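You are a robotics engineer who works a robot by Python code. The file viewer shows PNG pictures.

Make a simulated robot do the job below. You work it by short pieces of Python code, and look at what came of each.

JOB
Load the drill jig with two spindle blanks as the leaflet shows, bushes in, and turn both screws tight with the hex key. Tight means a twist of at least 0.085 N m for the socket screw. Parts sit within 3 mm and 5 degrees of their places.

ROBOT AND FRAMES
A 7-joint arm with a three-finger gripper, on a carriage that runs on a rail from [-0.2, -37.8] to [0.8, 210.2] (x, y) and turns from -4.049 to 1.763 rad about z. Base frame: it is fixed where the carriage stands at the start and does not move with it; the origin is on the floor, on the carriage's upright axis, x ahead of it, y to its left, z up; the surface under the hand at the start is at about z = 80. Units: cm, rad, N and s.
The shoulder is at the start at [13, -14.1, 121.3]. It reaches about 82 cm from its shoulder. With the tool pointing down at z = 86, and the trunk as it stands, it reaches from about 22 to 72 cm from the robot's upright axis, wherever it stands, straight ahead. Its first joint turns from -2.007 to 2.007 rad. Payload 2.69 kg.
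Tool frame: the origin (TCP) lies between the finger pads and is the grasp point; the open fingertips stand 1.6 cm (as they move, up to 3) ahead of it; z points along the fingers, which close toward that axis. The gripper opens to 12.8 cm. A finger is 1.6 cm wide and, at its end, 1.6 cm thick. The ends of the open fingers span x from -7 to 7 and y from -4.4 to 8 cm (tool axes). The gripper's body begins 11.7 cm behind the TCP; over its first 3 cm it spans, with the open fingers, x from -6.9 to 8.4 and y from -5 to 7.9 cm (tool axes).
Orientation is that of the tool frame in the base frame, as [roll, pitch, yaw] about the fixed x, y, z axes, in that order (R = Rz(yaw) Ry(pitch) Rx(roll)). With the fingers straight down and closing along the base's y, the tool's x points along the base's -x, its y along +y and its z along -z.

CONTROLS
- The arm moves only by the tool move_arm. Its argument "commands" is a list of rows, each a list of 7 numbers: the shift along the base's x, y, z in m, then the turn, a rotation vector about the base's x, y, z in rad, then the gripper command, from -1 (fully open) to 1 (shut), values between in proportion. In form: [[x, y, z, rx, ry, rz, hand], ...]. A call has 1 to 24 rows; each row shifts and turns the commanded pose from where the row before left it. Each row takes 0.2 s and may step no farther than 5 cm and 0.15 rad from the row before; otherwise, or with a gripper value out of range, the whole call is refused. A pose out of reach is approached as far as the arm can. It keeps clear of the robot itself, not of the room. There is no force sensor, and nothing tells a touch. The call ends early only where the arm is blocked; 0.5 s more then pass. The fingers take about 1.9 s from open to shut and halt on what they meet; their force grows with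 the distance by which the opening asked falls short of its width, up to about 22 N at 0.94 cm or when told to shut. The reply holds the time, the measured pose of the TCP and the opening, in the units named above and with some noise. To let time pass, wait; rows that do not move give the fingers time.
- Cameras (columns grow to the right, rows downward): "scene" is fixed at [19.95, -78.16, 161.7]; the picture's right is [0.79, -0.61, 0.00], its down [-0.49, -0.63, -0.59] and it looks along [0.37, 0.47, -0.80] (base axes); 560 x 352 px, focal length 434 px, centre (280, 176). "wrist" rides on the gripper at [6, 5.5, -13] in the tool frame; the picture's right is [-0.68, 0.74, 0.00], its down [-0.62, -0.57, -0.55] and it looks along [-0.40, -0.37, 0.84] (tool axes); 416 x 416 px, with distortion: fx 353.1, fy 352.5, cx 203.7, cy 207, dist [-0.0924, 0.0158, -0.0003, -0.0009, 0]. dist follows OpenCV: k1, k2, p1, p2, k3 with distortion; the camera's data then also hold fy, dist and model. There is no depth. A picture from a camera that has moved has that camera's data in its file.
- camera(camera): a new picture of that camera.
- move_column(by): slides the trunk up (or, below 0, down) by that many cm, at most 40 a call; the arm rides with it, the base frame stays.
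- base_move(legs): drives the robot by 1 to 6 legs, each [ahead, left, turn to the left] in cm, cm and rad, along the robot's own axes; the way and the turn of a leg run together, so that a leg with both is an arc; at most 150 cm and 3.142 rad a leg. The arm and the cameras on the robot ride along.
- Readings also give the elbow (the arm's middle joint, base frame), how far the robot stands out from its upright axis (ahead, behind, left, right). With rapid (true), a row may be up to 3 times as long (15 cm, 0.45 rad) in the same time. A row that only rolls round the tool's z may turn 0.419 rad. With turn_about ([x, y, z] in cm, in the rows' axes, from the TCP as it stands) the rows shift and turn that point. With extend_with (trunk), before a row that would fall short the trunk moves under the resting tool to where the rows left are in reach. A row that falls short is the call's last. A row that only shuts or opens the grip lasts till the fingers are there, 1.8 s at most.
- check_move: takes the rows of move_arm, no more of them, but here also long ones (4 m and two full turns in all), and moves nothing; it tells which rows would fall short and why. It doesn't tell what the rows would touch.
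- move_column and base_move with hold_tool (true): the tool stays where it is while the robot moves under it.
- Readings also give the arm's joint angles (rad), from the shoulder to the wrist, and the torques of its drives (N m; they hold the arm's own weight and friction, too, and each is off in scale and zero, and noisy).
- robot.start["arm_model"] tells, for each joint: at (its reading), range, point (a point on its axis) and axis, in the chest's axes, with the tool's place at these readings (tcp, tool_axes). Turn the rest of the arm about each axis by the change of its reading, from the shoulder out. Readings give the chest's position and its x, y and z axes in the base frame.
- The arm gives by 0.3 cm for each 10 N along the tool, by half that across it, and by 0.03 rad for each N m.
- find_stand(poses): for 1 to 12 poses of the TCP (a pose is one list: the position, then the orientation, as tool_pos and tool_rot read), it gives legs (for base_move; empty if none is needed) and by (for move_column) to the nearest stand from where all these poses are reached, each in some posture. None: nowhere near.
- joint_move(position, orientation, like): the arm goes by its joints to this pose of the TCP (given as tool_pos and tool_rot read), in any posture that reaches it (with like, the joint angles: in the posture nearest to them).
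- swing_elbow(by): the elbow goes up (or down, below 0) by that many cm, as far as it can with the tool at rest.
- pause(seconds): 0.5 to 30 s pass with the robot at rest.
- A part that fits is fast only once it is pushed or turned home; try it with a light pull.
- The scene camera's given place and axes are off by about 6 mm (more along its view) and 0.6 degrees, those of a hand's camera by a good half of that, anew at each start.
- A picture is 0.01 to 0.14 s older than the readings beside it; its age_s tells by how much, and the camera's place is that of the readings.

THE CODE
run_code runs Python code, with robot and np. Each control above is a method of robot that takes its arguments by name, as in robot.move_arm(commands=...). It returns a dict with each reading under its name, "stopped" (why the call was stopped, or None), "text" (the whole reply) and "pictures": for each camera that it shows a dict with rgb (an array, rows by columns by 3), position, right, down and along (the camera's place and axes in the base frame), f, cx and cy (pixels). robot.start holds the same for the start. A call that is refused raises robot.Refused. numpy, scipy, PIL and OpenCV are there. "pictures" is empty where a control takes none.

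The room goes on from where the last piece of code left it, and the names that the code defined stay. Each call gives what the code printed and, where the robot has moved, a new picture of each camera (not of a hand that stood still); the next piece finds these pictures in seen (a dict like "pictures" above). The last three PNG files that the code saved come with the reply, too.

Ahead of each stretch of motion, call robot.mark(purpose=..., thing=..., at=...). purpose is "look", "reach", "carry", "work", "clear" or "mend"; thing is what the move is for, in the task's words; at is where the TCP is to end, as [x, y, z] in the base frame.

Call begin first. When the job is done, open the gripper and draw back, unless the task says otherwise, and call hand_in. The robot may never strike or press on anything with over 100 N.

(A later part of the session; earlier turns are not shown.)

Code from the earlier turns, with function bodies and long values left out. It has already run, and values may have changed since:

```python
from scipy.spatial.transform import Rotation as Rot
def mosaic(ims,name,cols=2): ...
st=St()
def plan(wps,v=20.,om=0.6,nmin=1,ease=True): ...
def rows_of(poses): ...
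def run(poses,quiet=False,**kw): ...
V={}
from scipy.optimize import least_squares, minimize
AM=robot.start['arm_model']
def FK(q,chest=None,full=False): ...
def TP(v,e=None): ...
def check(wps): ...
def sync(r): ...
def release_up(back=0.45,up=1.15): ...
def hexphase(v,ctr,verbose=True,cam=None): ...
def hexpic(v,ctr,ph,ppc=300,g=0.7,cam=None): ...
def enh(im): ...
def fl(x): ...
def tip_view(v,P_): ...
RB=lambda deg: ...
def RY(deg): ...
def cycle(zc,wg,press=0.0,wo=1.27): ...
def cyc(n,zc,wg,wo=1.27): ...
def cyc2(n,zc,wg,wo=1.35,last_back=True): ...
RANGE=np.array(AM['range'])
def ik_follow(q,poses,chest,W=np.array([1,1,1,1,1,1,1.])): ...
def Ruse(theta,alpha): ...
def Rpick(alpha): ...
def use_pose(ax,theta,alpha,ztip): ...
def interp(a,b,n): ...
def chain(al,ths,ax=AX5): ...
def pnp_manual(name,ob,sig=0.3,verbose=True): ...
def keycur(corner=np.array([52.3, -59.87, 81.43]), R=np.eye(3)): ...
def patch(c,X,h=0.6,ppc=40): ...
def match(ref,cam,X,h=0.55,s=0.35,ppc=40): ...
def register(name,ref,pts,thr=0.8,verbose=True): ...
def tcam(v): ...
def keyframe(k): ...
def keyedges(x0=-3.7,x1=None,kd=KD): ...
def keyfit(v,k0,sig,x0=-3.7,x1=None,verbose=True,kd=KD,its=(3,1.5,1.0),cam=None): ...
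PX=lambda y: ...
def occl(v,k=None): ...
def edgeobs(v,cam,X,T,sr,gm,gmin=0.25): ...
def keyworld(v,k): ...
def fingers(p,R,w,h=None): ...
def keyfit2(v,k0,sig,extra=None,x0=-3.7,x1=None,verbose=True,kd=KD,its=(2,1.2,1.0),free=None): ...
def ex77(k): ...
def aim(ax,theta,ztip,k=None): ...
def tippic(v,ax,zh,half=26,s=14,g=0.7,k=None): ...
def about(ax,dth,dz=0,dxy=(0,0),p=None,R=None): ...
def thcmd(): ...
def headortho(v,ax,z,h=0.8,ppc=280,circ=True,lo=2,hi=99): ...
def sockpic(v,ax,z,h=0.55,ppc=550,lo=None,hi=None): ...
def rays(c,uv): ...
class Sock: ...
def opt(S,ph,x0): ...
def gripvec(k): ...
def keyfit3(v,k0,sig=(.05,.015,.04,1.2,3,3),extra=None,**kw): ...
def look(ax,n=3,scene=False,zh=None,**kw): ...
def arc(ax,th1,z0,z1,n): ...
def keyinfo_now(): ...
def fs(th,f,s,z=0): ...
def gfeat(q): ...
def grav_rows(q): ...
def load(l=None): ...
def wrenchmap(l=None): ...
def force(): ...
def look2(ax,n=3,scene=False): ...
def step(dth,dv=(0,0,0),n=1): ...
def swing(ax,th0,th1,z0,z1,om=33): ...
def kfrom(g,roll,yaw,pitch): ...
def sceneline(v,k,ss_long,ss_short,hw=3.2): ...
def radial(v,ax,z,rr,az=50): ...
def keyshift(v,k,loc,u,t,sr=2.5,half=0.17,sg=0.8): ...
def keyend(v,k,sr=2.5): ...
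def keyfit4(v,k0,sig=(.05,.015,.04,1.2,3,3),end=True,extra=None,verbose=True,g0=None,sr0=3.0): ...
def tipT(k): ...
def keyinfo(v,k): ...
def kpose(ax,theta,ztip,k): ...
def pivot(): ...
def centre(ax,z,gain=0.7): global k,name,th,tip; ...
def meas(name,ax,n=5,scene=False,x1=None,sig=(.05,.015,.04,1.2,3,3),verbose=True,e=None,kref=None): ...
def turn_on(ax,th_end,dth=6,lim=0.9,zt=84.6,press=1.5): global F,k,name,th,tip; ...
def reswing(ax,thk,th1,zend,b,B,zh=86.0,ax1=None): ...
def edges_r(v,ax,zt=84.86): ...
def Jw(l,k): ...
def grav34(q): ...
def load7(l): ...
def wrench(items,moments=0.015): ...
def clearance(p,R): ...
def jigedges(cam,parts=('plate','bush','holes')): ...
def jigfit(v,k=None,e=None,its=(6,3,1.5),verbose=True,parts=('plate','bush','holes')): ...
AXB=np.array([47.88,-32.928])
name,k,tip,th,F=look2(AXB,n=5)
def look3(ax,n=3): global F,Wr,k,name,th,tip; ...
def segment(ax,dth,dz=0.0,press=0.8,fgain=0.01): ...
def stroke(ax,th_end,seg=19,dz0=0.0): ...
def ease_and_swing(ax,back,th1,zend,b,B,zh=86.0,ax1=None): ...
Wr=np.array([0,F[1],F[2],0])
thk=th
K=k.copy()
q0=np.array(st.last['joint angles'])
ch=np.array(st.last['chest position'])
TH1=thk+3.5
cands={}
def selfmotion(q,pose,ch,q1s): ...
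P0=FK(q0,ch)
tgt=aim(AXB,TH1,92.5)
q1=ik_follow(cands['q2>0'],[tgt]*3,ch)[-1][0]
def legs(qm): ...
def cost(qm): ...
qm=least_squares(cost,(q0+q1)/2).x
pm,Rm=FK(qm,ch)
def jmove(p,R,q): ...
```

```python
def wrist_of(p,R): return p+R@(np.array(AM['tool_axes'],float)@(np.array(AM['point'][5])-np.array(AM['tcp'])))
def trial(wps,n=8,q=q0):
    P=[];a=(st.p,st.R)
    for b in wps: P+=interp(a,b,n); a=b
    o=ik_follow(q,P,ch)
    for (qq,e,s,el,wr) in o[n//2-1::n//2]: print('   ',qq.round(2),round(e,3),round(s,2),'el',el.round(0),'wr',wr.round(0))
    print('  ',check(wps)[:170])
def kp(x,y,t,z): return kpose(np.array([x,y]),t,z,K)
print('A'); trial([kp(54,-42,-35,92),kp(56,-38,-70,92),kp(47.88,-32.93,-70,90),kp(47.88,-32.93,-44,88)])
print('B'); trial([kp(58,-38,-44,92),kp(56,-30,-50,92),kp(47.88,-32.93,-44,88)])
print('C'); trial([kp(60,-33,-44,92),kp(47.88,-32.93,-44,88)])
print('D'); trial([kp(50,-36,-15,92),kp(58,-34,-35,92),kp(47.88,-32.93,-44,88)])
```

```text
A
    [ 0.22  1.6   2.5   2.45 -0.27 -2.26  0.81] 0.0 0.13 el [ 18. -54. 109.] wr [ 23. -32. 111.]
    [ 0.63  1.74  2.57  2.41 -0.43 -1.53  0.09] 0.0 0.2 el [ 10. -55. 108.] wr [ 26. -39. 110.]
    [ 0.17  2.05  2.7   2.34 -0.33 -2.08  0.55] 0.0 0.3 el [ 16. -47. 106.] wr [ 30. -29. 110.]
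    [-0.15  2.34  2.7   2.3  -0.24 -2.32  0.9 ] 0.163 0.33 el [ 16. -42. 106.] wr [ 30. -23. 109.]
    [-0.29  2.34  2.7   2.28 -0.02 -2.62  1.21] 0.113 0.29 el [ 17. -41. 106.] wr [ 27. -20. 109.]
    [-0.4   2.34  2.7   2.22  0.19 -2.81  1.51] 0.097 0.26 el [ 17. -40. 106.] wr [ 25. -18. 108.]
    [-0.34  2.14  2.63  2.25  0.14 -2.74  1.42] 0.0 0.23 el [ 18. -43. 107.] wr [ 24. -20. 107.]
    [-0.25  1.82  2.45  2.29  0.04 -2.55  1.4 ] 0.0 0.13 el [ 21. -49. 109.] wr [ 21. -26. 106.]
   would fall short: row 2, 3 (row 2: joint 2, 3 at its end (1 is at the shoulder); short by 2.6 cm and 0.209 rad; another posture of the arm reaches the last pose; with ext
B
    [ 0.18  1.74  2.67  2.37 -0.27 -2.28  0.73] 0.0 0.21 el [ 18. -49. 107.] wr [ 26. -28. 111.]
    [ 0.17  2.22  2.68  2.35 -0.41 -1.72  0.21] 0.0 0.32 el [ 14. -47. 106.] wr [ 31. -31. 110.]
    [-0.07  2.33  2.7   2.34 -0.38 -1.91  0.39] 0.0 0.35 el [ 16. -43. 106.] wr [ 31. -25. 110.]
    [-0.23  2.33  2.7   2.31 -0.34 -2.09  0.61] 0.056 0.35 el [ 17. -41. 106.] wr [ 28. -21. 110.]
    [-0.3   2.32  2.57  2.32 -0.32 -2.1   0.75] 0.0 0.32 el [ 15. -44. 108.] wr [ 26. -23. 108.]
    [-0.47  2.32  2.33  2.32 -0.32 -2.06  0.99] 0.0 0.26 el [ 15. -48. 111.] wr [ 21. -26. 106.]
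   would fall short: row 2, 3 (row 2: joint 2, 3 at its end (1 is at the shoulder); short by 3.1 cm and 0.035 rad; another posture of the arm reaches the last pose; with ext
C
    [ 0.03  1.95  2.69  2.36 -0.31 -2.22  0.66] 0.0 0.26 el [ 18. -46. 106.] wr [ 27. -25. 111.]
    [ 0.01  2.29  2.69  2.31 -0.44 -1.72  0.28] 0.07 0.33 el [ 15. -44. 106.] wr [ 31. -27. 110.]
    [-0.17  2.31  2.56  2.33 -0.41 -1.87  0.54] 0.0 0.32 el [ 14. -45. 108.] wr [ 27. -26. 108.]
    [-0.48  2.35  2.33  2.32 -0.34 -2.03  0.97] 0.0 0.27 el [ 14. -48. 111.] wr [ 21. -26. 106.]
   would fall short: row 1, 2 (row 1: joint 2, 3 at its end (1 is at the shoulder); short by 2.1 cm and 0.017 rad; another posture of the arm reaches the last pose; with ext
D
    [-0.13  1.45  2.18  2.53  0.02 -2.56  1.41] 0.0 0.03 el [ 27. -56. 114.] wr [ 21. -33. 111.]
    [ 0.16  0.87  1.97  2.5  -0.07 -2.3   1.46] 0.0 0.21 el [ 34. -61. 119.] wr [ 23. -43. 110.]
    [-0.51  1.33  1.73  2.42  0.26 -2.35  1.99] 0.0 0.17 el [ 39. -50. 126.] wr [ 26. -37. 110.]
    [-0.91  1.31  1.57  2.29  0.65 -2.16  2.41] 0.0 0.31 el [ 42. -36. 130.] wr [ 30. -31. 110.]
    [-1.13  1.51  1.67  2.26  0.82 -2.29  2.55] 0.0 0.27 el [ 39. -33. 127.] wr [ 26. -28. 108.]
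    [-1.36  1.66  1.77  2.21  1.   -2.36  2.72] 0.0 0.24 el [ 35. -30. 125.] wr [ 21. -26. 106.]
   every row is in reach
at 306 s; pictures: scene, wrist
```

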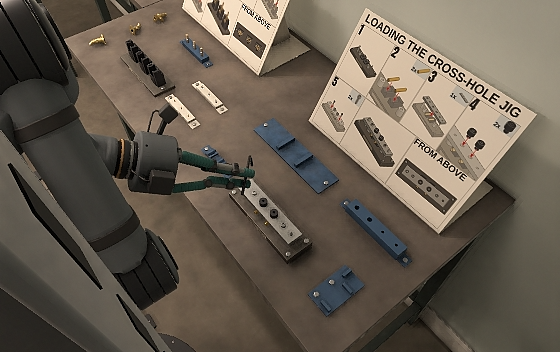

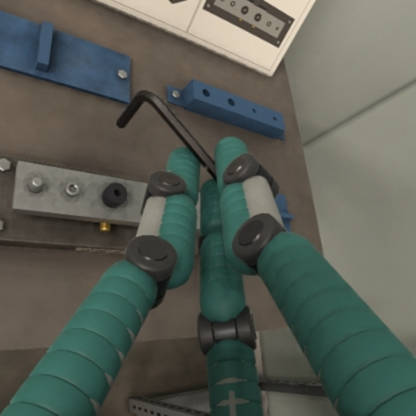

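```python
def ak(x,y,t,z): return aim(np.array([x,y]),t,z)
WD=[ak(49,-35,-14,92),ak(57,-34.5,-30,91),ak(54,-33,-50,90),ak(47.88,-32.93,TH1,87.5)]
print(check(WD+[ak(47.88,-32.93,t,84.7) for t in (TH1,-60,-75,-90,-105,-120)])[:250])
trial(WD,n=6)
robot.mark(purpose='mend',thing='hex key: elbow up for the next strokes',at=[float(x) for x in WD[-1][0].round(1)])
P_=plan([(a,b,0.0) for a,b in WD[:2]],v=10,om=0.45); txt=robot.check_move(commands=rows_of(P_))['text']; print(len(P_),txt)
if txt.startswith('every'):
    r=run(P_); print(r['elbow'],r['chest position'])
```

```text
every row is in reach
    [-0.5   1.81  1.96  2.52 -0.1  -2.3   1.43] 0.0 0.06 el [ 26. -54. 120.] wr [ 21. -33. 111.]
    [-0.64  1.95  1.61  2.32 -0.6  -1.56  1.39] 0.0 0.22 el [ 26. -55. 129.] wr [ 22. -42. 110.]
    [-0.74  1.69  1.64  2.32 -0.08 -1.97  1.78] 0.0 0.18 el [ 34. -50. 128.] wr [ 26. -38. 110.]
    [-0.97  1.54  1.58  2.21  0.35 -2.02  2.18] 0.0 0.27 el [ 39. -40. 130.] wr [ 29. -34. 109.]
    [-1.23  1.55  1.58  2.17  0.71 -2.    2.43] 0.0 0.33 el [ 38. -31. 130.] wr [ 28. -28. 109.]
    [-1.4   1.45  1.58  2.11  1.   -1.84  2.56] 0.0 0.31 el [ 37. -23. 130.] wr [ 28. -23. 108.]
    [-1.45  1.59  1.66  2.13  0.97 -2.02  2.61] 0.0 0.3 el [ 36. -26. 128.] wr [ 25. -24. 107.]
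    [-1.49  1.76  1.74  2.14  0.92 -2.2   2.62] 0.0 0.26 el [ 34. -29. 125.] wr [ 21. -25. 106.]
   every row is in reach
11 every row is in reach
t 308.4 pos [52.78, -38.34, 94.99] cmd [ 52.91 -38.39  94.86] rot err [0.003, -0.0, 0.0] w 1.17 stop None
  q [-1.002, 1.58, 1.541, 2.238, 0.328, -1.995, 2.168] tq [-0.01, 0.54, -11.41, 1.64, -0.33, -1.57, -0.02]
[38.24, -39.71, 130.2] [-0.19, -37.14, 132.89]
at 308 s; pictures: scene, wrist
```

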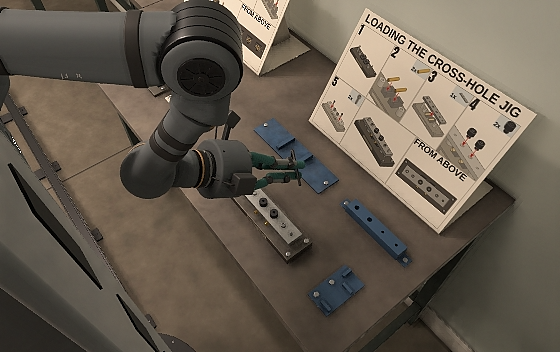

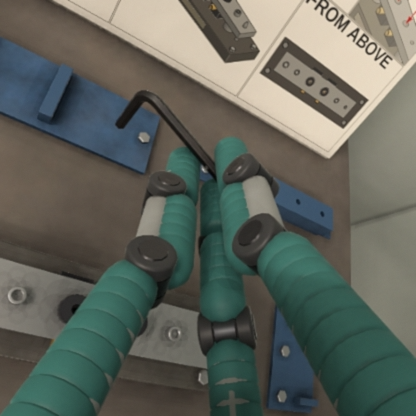

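```python
robot.mark(purpose='carry',thing='hex key back to the near screw',at=[float(x) for x in aim(AXB,TH1,86.0)[0].round(1)])
W2=[ak(53.5,-33,-48,89.5),ak(48.3,-32.93,TH1,87.2),ak(47.88,-32.93,TH1,86.0)]
P_=plan([(a,b,0.0) for a,b in W2],v=8,om=0.45); txt=robot.check_move(commands=rows_of(P_))['text']; print(len(P_),txt)
if txt.startswith('every'):
    ZH=84.92; r=run(P_); print(r['elbow'],r['chest position']); name,k,tip,th=look(AXB,n=12,scene=True); edges_r(name,AXB)
    S=Sock(name,AXB,ZH)
    for ph in range(0,60,6):
        o=minimize(lambda x:S.fit(ph,x[0],x[1],a=0.27,ch=0.055,dep=0.36,sg=0.8,cone=True),[0,0],method='Nelder-Mead',options=dict(initial_simplex=[[0,0],[.02,0],[0,.02]],xatol=3e-3,fatol=.01,maxfev=30)); print(ph,round(o.fun,2),o.x.round(3).tolist(),end=' | ')
    print(); print(robot.check_move(commands=rows_of(step(-77,(0,0,-1.3),n=12)))['text'][:150])
    mosaic(tippic(name,AXB,ZH,20,16,0.5)+[headortho(name,AXB,ZH)],'m.png',3)
```

```text
9 every row is in reach
t 310.7 pos [42.98, -35.73, 90.16] cmd [ 42.97 -35.7   89.86] rot err [-0.003, 0.001, -0.0] w 1.17 stop None
  q [-1.534, 1.794, 1.742, 2.107, 0.899, -2.145, 2.59] tq [0.7, -0.43, -11.38, 1.98, 0.25, -0.95, -0.03]
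[33.06, -28.69, 124.61] [-0.19, -37.12, 132.89]
w160 th cmd -44.2 key -44.0 | tip z 86.13 fwd -0.177 side 0.023 (on top: 0.655 0.271) | lean f -0.014 s 0.003 | dk [-0.76, 0.07, -0.25] b [-0.2, 0.07, 0.17] read [0.01, -0.03, 0.3] tq [0.25, -0.95, -0.03] w 1.17
w160 bottom edge r 0.431 (contrast 22.0)  top edge r 0.457
0 9.21 [0.02, -0.022] | 6 6.77 [-0.017, -0.06] | 12 7.45 [-0.017, -0.06] | 18 8.16 [-0.025, -0.068] | 24 11.53 [0.02, 0.0] | 30 7.17 [0.093, 0.032] | 36 8.19 [-0.019, -0.053] | 42 7.47 [-0.017, -0.048] | 48 7.97 [0.024, -0.014] | 54 6.57 [-0.02, -0.051] | 
every row is in reach
at 311 s; pictures: scene, wrist, m.png
```

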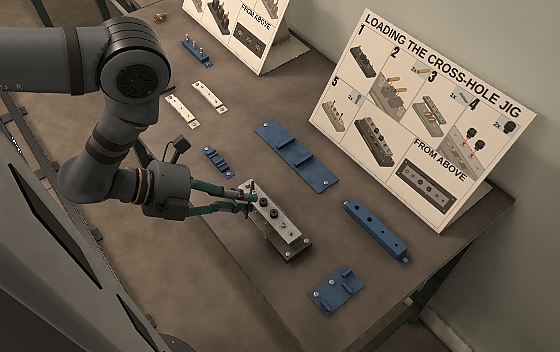

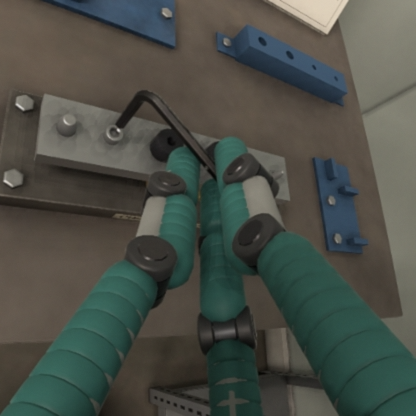

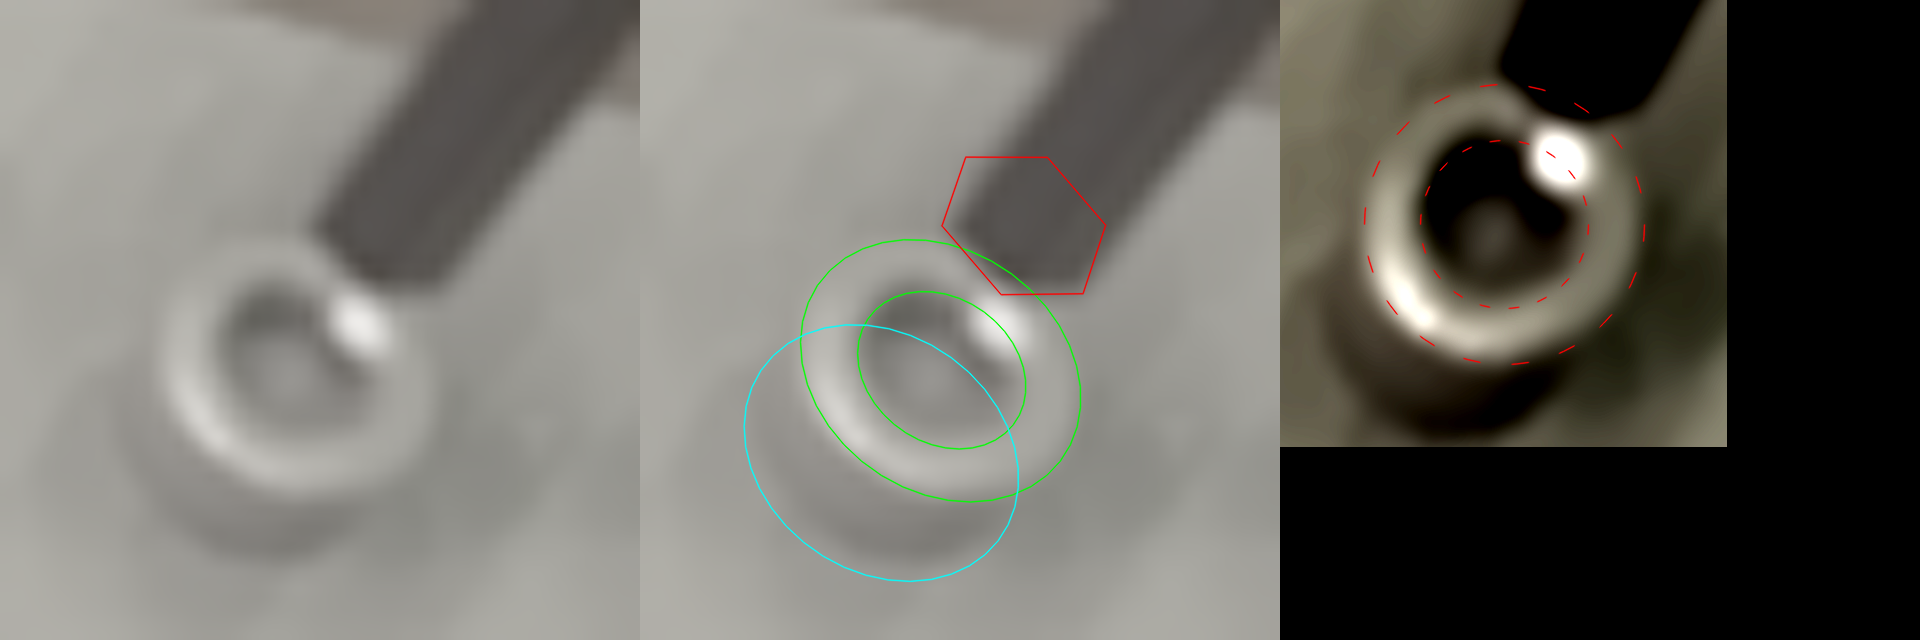

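```python
robot.mark(purpose='work',thing='hex key in the near screw',at=[float(x) for x in kpose(AXB,-42.5,84.62,K)[0].round(1)])
K=k.copy(); ZH=84.925; AXS=AXB+fs(-43,-0.01,0.035)[:2]
def approach(ax,th1,z,gain=0.8):
    global name,k,tip,th
    d=np.r_[(ax-tip[:2])*gain,z-tip[2]]; dth=th1-th
    r=run([step(dth*a,d*[a,a,b])[0] for a,b in ((.7,.4),(1,.8),(1,1))],quiet=True)
    name,k,tip,th=look(AXB,n=5,sig=(.05,.015,.04,0.2,3,3),x1=2.6); print('   moved',d.round(3).tolist(),'F',force().round(1).tolist(),load().round(2).tolist())
approach(AXS,-42.7,ZH+0.06)
mosaic(tippic(name,AXB,ZH,20,16,0.5)+[headortho(name,AXB,ZH)],'m.png',3)
```

```text
w161 th cmd -42.8 key -43.1 | tip z 84.94 fwd -0.033 side 0.037 (on top: -0.020 0.041) | lean f -0.015 s 0.003 | dk [-0.0, 0.27, -0.03] b [-0.21, 0.08, 0.13] read [-0.06, -0.07, 0.18] tq [-0.08, -1.11, -0.06] w 1.17
   moved [0.102, -0.086, -1.141] F [0.3, -0.9, 1.5] [-0.25, -0.11, -0.1]
at 312 s; pictures: scene, wrist, m.png
```

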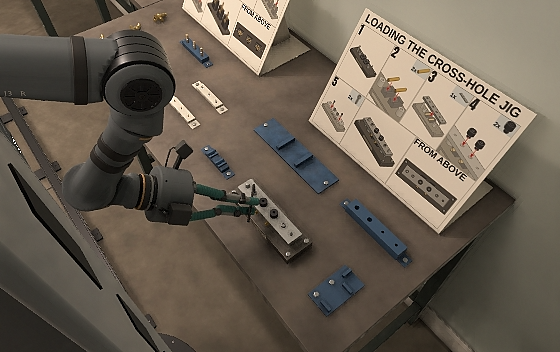

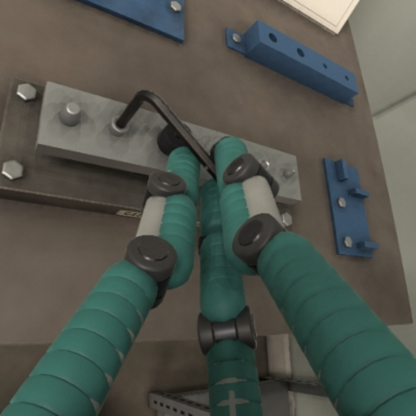

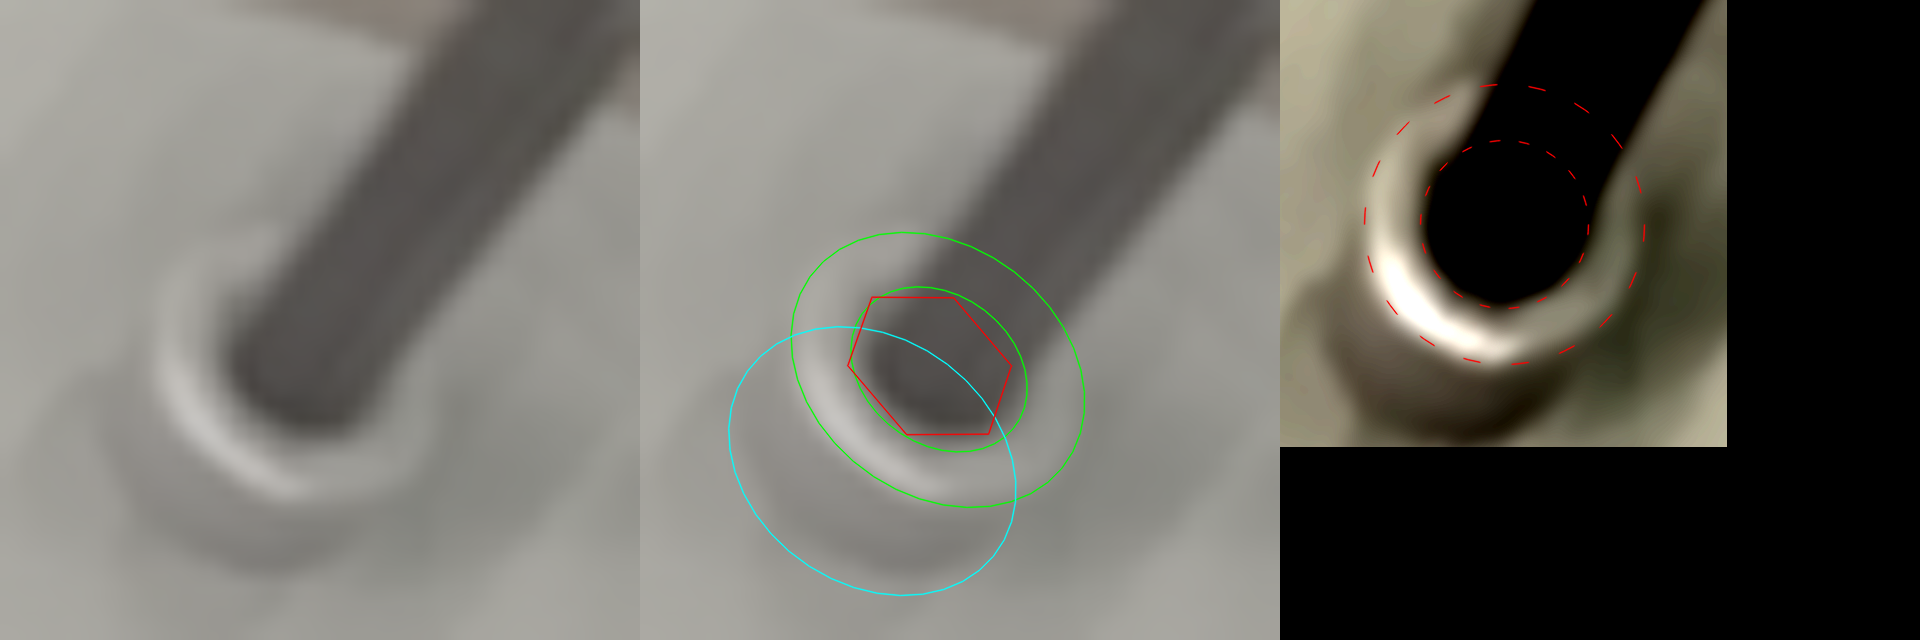

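```python
d=fs(th,0.015,-0.01,-0.18)
r=run([(st.p+d*[1,1,0.4],st.R,0.0),(st.p+d,st.R,0.0)],quiet=True)
K=np.r_[k]; KL=[K.copy()]; look3(AXB,n=5)
mosaic(tippic(name,AXB,ZH,20,16,0.5)+[headortho(name,AXB,ZH)],'m.png',3)
```

```text
w162 cmd -43.1 key -42.8 | z 84.79 fwd -0.04 side 0.01 | yaw -0.11 pitch -0.08 | b [-0.22, 0.07, 0.15] F [0.0, 0.7, 0.4] load [0.25, 0.1, -0.07] w 1.17
      wrench: fwd 0.3 side 1.4 up -0.7 T -0.11 ze 84.74
at 313 s; pictures: scene, wrist, m.png
```

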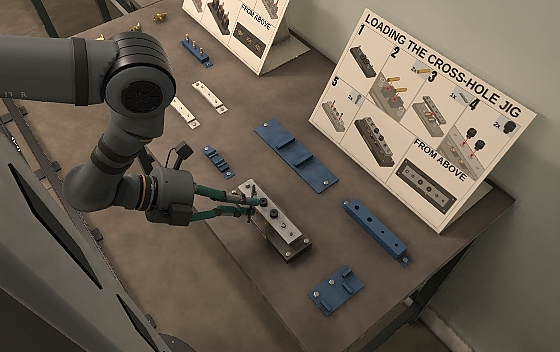

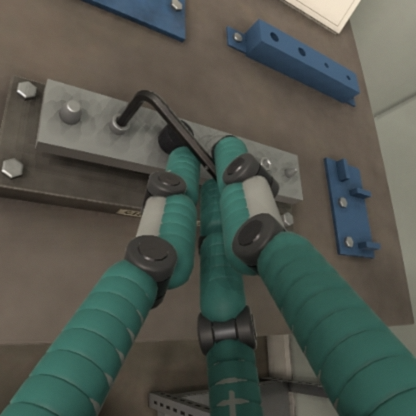

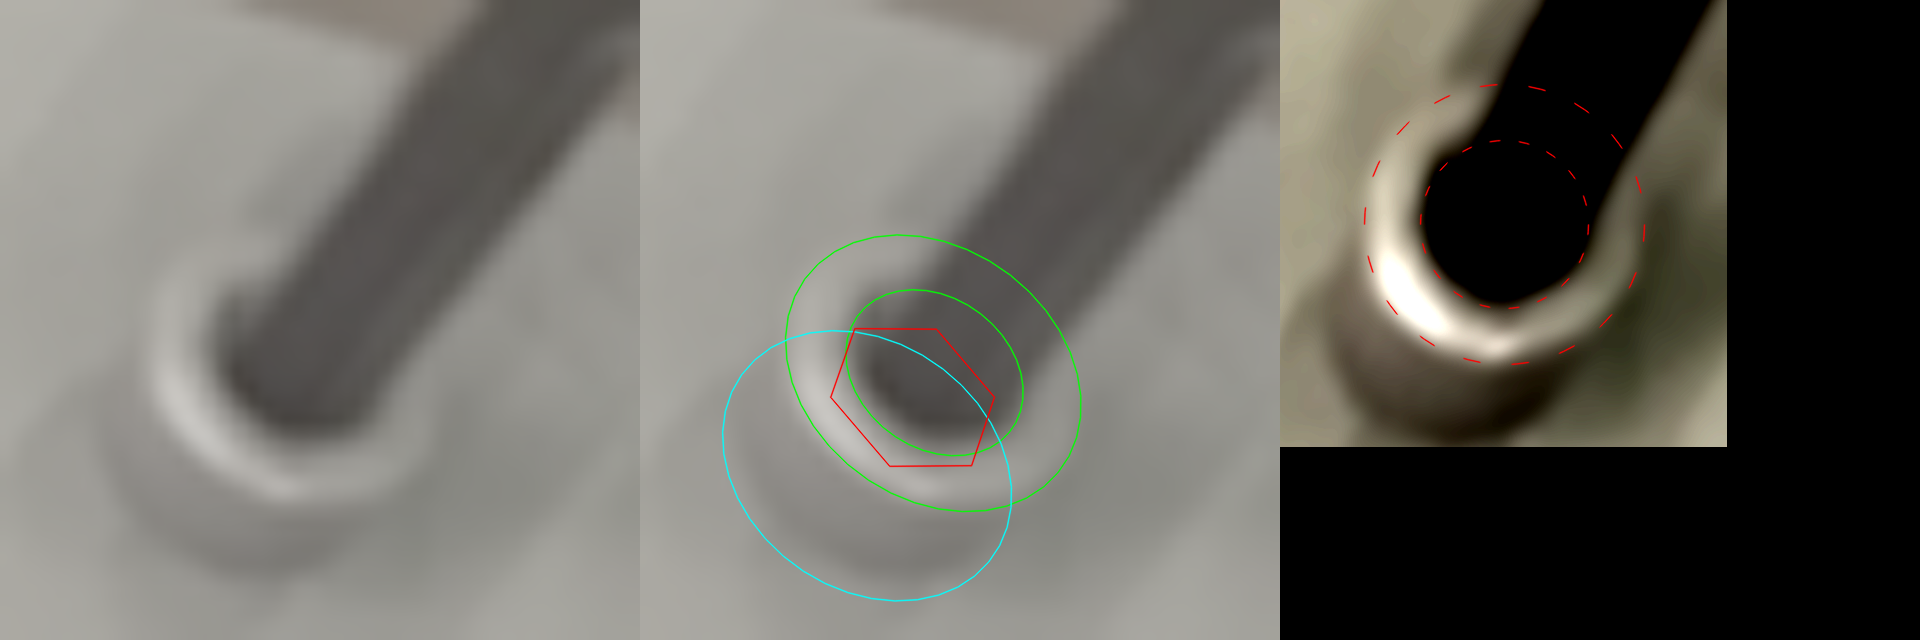

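```python
def segment(ax,dth,dz=0.0,press=0.8,fgain=0.008):
    n=int(np.ceil(abs(dth)/7.0)); Fs=0.5*(Wr[1]+F[1]); Fu=0.5*(Wr[2]+F[2])
    dv=fs(thcmd(),np.clip(Wr[0]*fgain,-.03,.03),np.clip(Fs*0.014,-.06,.06),np.clip((Fu-press)*0.012,-0.03,0.03)*(dz==0)+dth/3600)
    P_=[(a+[0,0,dz],b,c) for a,b,c in step(dth,dv,n)]
    if dz: P_=[(st.p+[0,0,dz],st.R,0.0)]+P_
    txt=robot.check_move(commands=rows_of(P_))['text']
    if not txt.startswith('every'): print(txt[:160]); return dict(stopped='reach')
    r=run(P_,quiet=True); look3(ax); return r
ok=stroke(AXB,-120,19,-0.13)
print(st.last['joint angles'],st.last['elbow'])
mosaic(tippic(name,AXB,ZH,20,16,0.5)+[headortho(name,AXB,ZH)],'m.png',3)
```

```text
w163 cmd -62.3 key -61.2 | z 84.70 fwd -0.05 side 0.02 | yaw -1.86 pitch -1.00 | b [-0.22, 0.02, 0.1] F [0.7, -3.3, 2.7] load [-1.19, -0.38, -0.06] w 1.23
      wrench: fwd 0.5 side -3.1 up 2.7 T -0.04 ze 84.63
halt
[-1.593, 1.389, 1.721, 1.913, 1.292, -1.609, 2.62] [32.62, -16.02, 124.75]
at 314 s; pictures: scene, wrist, m.png
```

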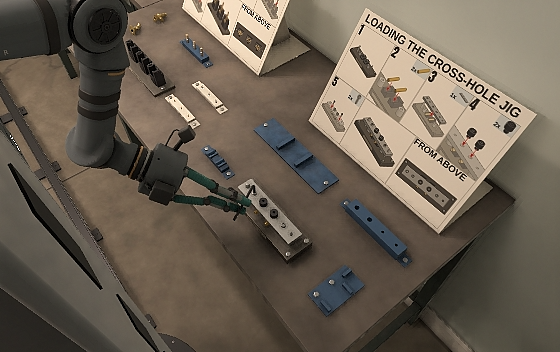

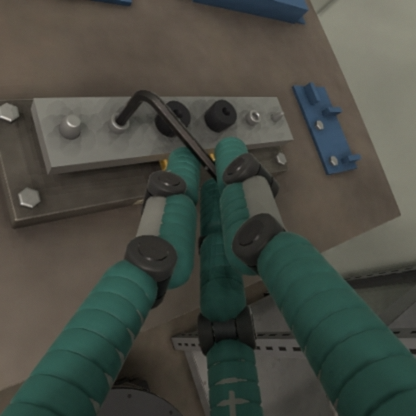

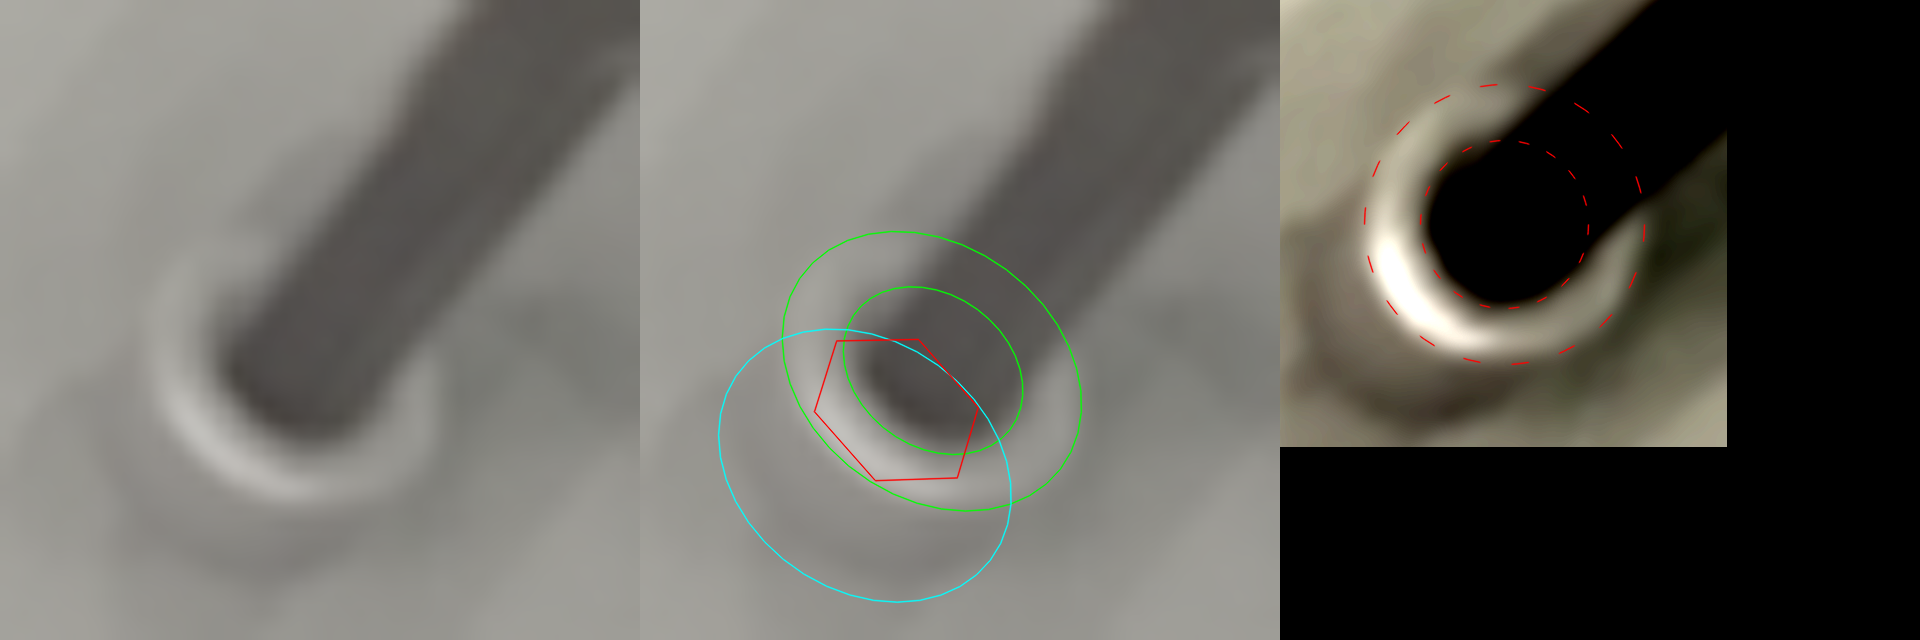

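```python
def stroke(ax,th_end,seg=19,dz0=0.0):
    first=True
    while thcmd()>th_end+1:
        left=thcmd()-th_end; d=left/np.ceil(left/(seg+1.5)); yp=KL[0][4]
        r=segment(ax,-d,dz0 if first else 0); first=False
        if r['stopped'] or k[4]-yp<-2.5 or abs(Wr[1])>6 or (Wr[0]>1.7 and Wr[3]>0.08) or Wr[0]>3: print('halt'); return False
    return True
ok=stroke(AXB,-120,19)
print(st.last['joint angles'],st.last['elbow'])
mosaic(tippic(name,AXB,ZH,20,16,0.5)+[headortho(name,AXB,ZH)],'m.png',3)
```

```text
w164 cmd -81.6 key -81.0 | z 84.63 fwd -0.06 side 0.01 | yaw -1.25 pitch -0.23 | b [-0.2, 0.12, 0.1] F [0.9, -4.2, 3.6] load [-1.32, -0.04, -0.09] w 1.23
      wrench: fwd 2.3 side -3.1 up 2.2 T -0.07 ze 84.54
w165 cmd -100.8 key -100.7 | z 84.62 fwd -0.05 side 0.03 | yaw -0.79 pitch 0.08 | b [-0.07, 0.17, 0.12] F [0.4, -3.3, 1.3] load [-0.87, -0.01, 0.0] w 1.23
      wrench: fwd 2.1 side -2.0 up -0.2 T -0.05 ze 84.56
w166 cmd -120.0 key -119.4 | z 84.65 fwd -0.06 side 0.06 | yaw -0.78 pitch -0.67 | b [-0.07, 0.11, 0.06] F [0.3, -0.9, 1.2] load [-0.2, 0.13, -0.09] w 1.23
      wrench: fwd 1.3 side -0.1 up 0.1 T -0.10 ze 84.56
[-1.094, 0.623, 1.799, 0.934, 2.82, -1.555, 1.857] [37.3, -11.02, 123.02]
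at 317 s; pictures: scene, wrist, m.png
```

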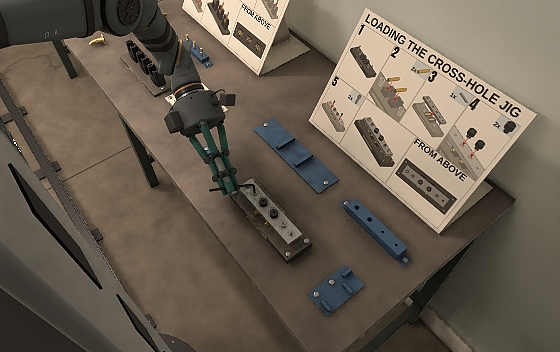

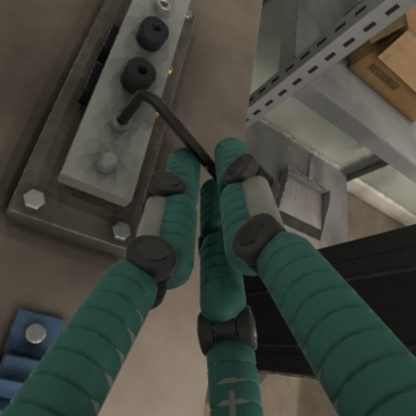

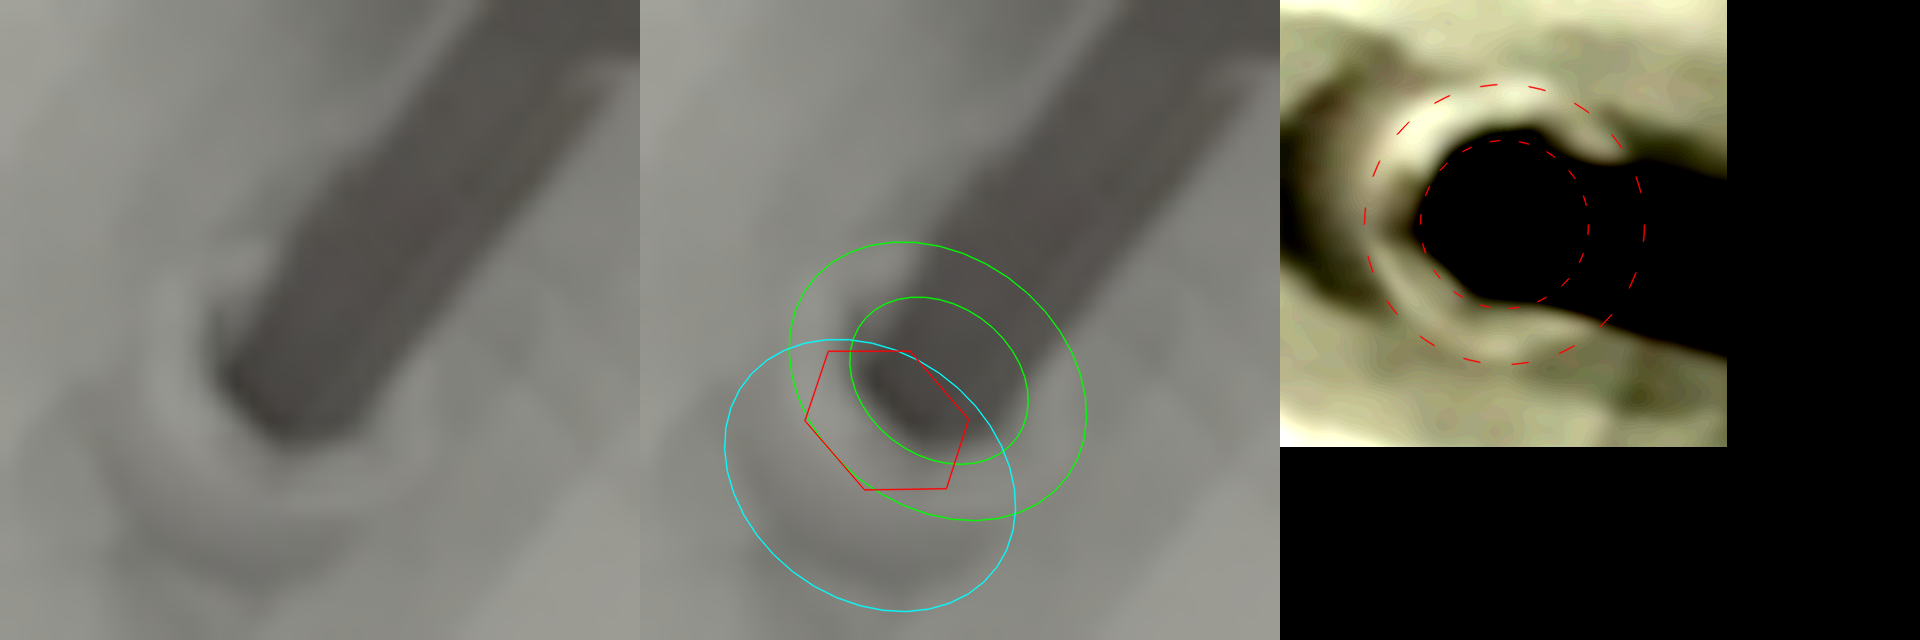

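```python
def back_and_hover(back=2.0,ph=64.5):
    global K,name,k,tip,th,thk
    thk=th; K=KL[0].copy()
    P_=ease_and_swing(AXB,back,thk+ph,ZH+0.35,np.array([-0.21,0.06,0.13]),TP('w162')[1]@V['w162']['cR'].T,zh=85.8)
    txt=robot.check_move(commands=rows_of(P_))['text']; print(len(P_),txt[:100])
    if not txt.startswith('every'): return False
    robot.mark(purpose='work',thing='hex key in the near screw',at=[float(x) for x in kpose(AXB,thk+ph,ZH-0.3,K)[0].round(1)])
    r=run(P_,quiet=True); name,k,tip,th=look(AXB,n=6); edges_r(name,AXB); print(r['joint angles'],r['elbow'],r['chest position'][2])
    return abs(k[4]-K[4])<2
ZH=84.905
if back_and_hover():
    K=k.copy(); AXS=AXB+fs(th,-0.02,0.025)[:2]; a=tippic(name,AXB,ZH,20,16,0.5)
    approach(AXS,thk+64.5,ZH+0.02)
    mosaic(a+tippic(name,AXB,ZH,20,16,0.5),'m.png',2)
```

```text
19 every row is in reach
w167 th cmd -55.1 key -55.0 | tip z 85.04 fwd -0.205 side -0.132 (on top: -0.109 -0.106) | lean f -0.059 s -0.015 | dk [-3.28, 0.37, 0.17] b [-0.28, 0.01, -0.01] read [-0.1, -0.12, 0.17] tq [0.69, -0.83, -0.01] w 1.14
w167 bottom edge r 0.446 (contrast 16.6)  top edge r 0.469
[-1.553, 1.477, 1.777, 1.963, 1.187, -1.833, 2.672] [33.42, -19.49, 124.69] 134.01
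w168 th cmd -54.9 key -55.3 | tip z 84.97 fwd 0.041 side 0.077 (on top: 0.085 0.089) | lean f -0.058 s -0.012 | dk [0.0, 0.33, -0.01] b [-0.19, -0.01, 0.02] read [-0.06, -0.17, 0.12] tq [0.58, -0.76, -0.02] w 1.14
   moved [0.187, -0.049, -0.118] F [0.2, 0.0, 1.0] [-0.1, 0.1, -0.05]
at 322 s; pictures: scene, wrist, m.png
```

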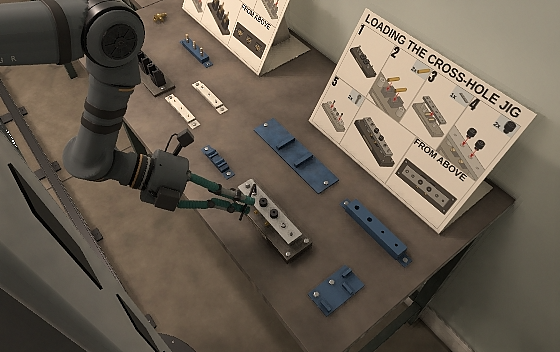

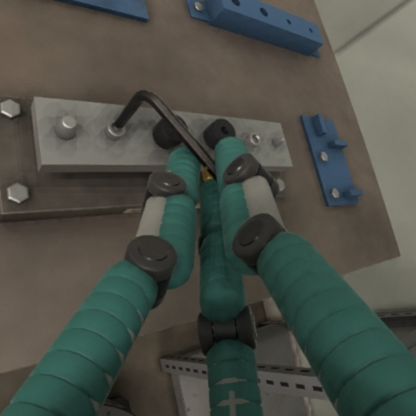

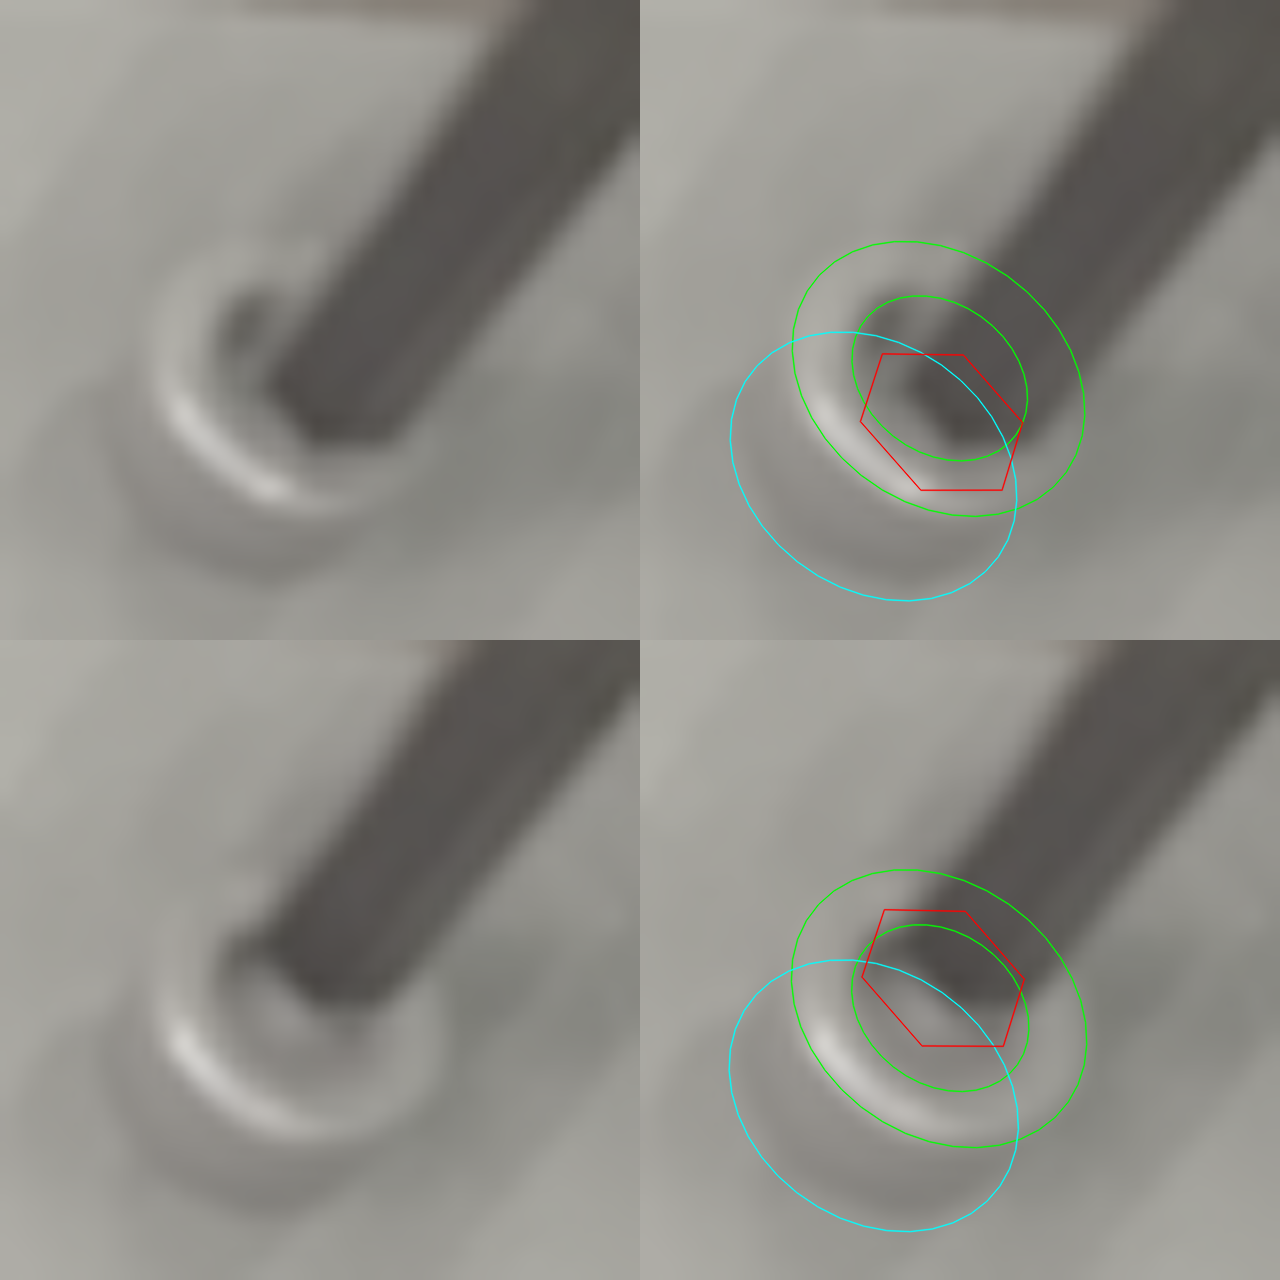

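```python
import inspect
Kx=K.copy(); Kx[3]=31.7
k=keyfit4(name,Kx,(.05,.015,.04,0.2,3,3),end=False)
tip,th,_=keyinfo(name,k); print(k.round(2),tip.round(3),th)
d=tip[:2]-AXB; print('fwd',d@fs(th,1,0)[:2],'side',d@fs(th,0,1)[:2])
```

```text
w168 k [4.81, 0.41, 3.22, 31.7, 13.4, 7.15] grip [4.98, 0.33, 1.91] tip [4.4, -2.393, 4.891] res [-0.1, 0.0, 0.2, -0.0, 0.1, -0.0, -0.1, 0.1, 0.0, -0.0, -0.0]
[ 4.81  0.41  3.22 31.7  13.4   7.15] [ 48.08 -33.02  85.03] -54.7988834742132
fwd 0.18996578399037944 side 0.1131016375675377
at 322 s; pictures: none, as the robot has not moved
```

```python
K=k.copy(); KL=[K.copy()]
robot.mark(purpose='work',thing='hex key in the near screw',at=[float(x) for x in kpose(AXB,-55,ZH-0.3,K)[0].round(1)])
AXS=AXB+fs(th,-0.02,0.025)[:2]
approach(AXS,-55,ZH+0.04)
mosaic(tippic(name,AXB,ZH),'t.png')
```

```text
w169 th cmd -55.0 key -54.5 | tip z 84.94 fwd -0.061 side 0.020 (on top: -0.039 0.026) | lean f -0.002 s 0.003 | dk [-0.0, -0.3, -0.2] b [-0.23, 0.01, 0.0] read [-0.15, -0.02, 0.14] tq [0.61, -0.9, -0.02] w 1.14
   moved [-0.154, 0.097, -0.085] F [0.1, -0.2, 0.6] [-0.08, -0.04, -0.05]
at 322 s; pictures: scene, wrist, t.png
```

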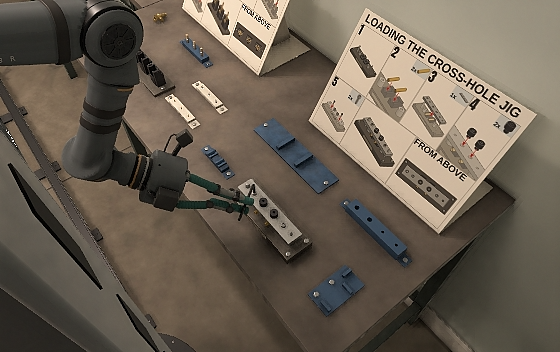

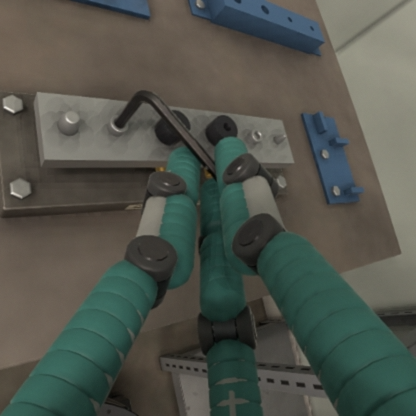

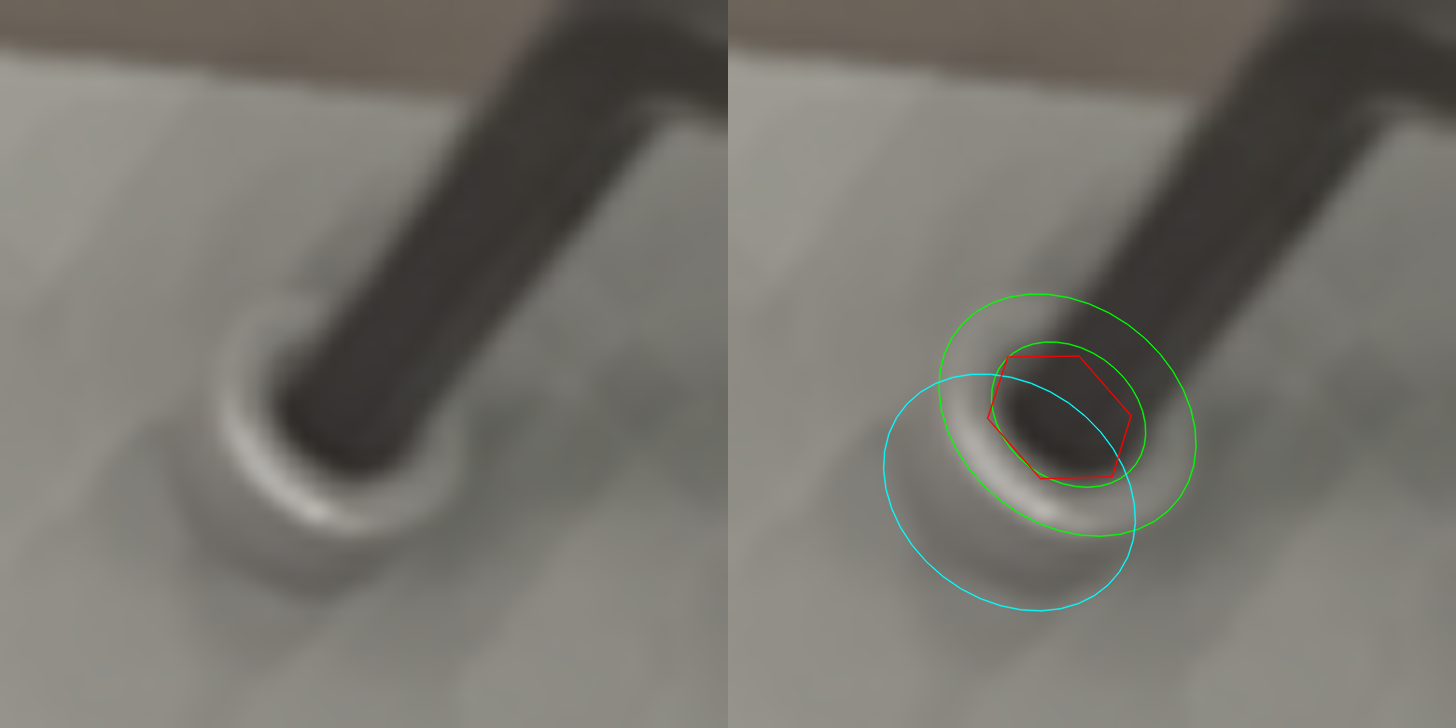

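```python
K=k.copy(); KL=[K.copy()]
dv=fs(th,0.02,0.0,-0.21)
r=run([(st.p+dv*[1,1,0.5],st.R,0.0),(st.p+dv,st.R,0.0)],quiet=True); look3(AXB,n=4)
mosaic(tippic(name,AXB,ZH),'t.png')
```

```text
w170 cmd -54.7 key -54.5 | z 84.81 fwd -0.06 side 0.02 | yaw 0.01 pitch 0.09 | b [-0.24, 0.03, 0.1] F [0.1, -0.4, 0.3] load [-0.08, -0.15, -0.04] w 1.14
      wrench: fwd 0.6 side 0.3 up -0.8 T -0.12 ze 84.73
at 323 s; pictures: scene, wrist, t.png
```

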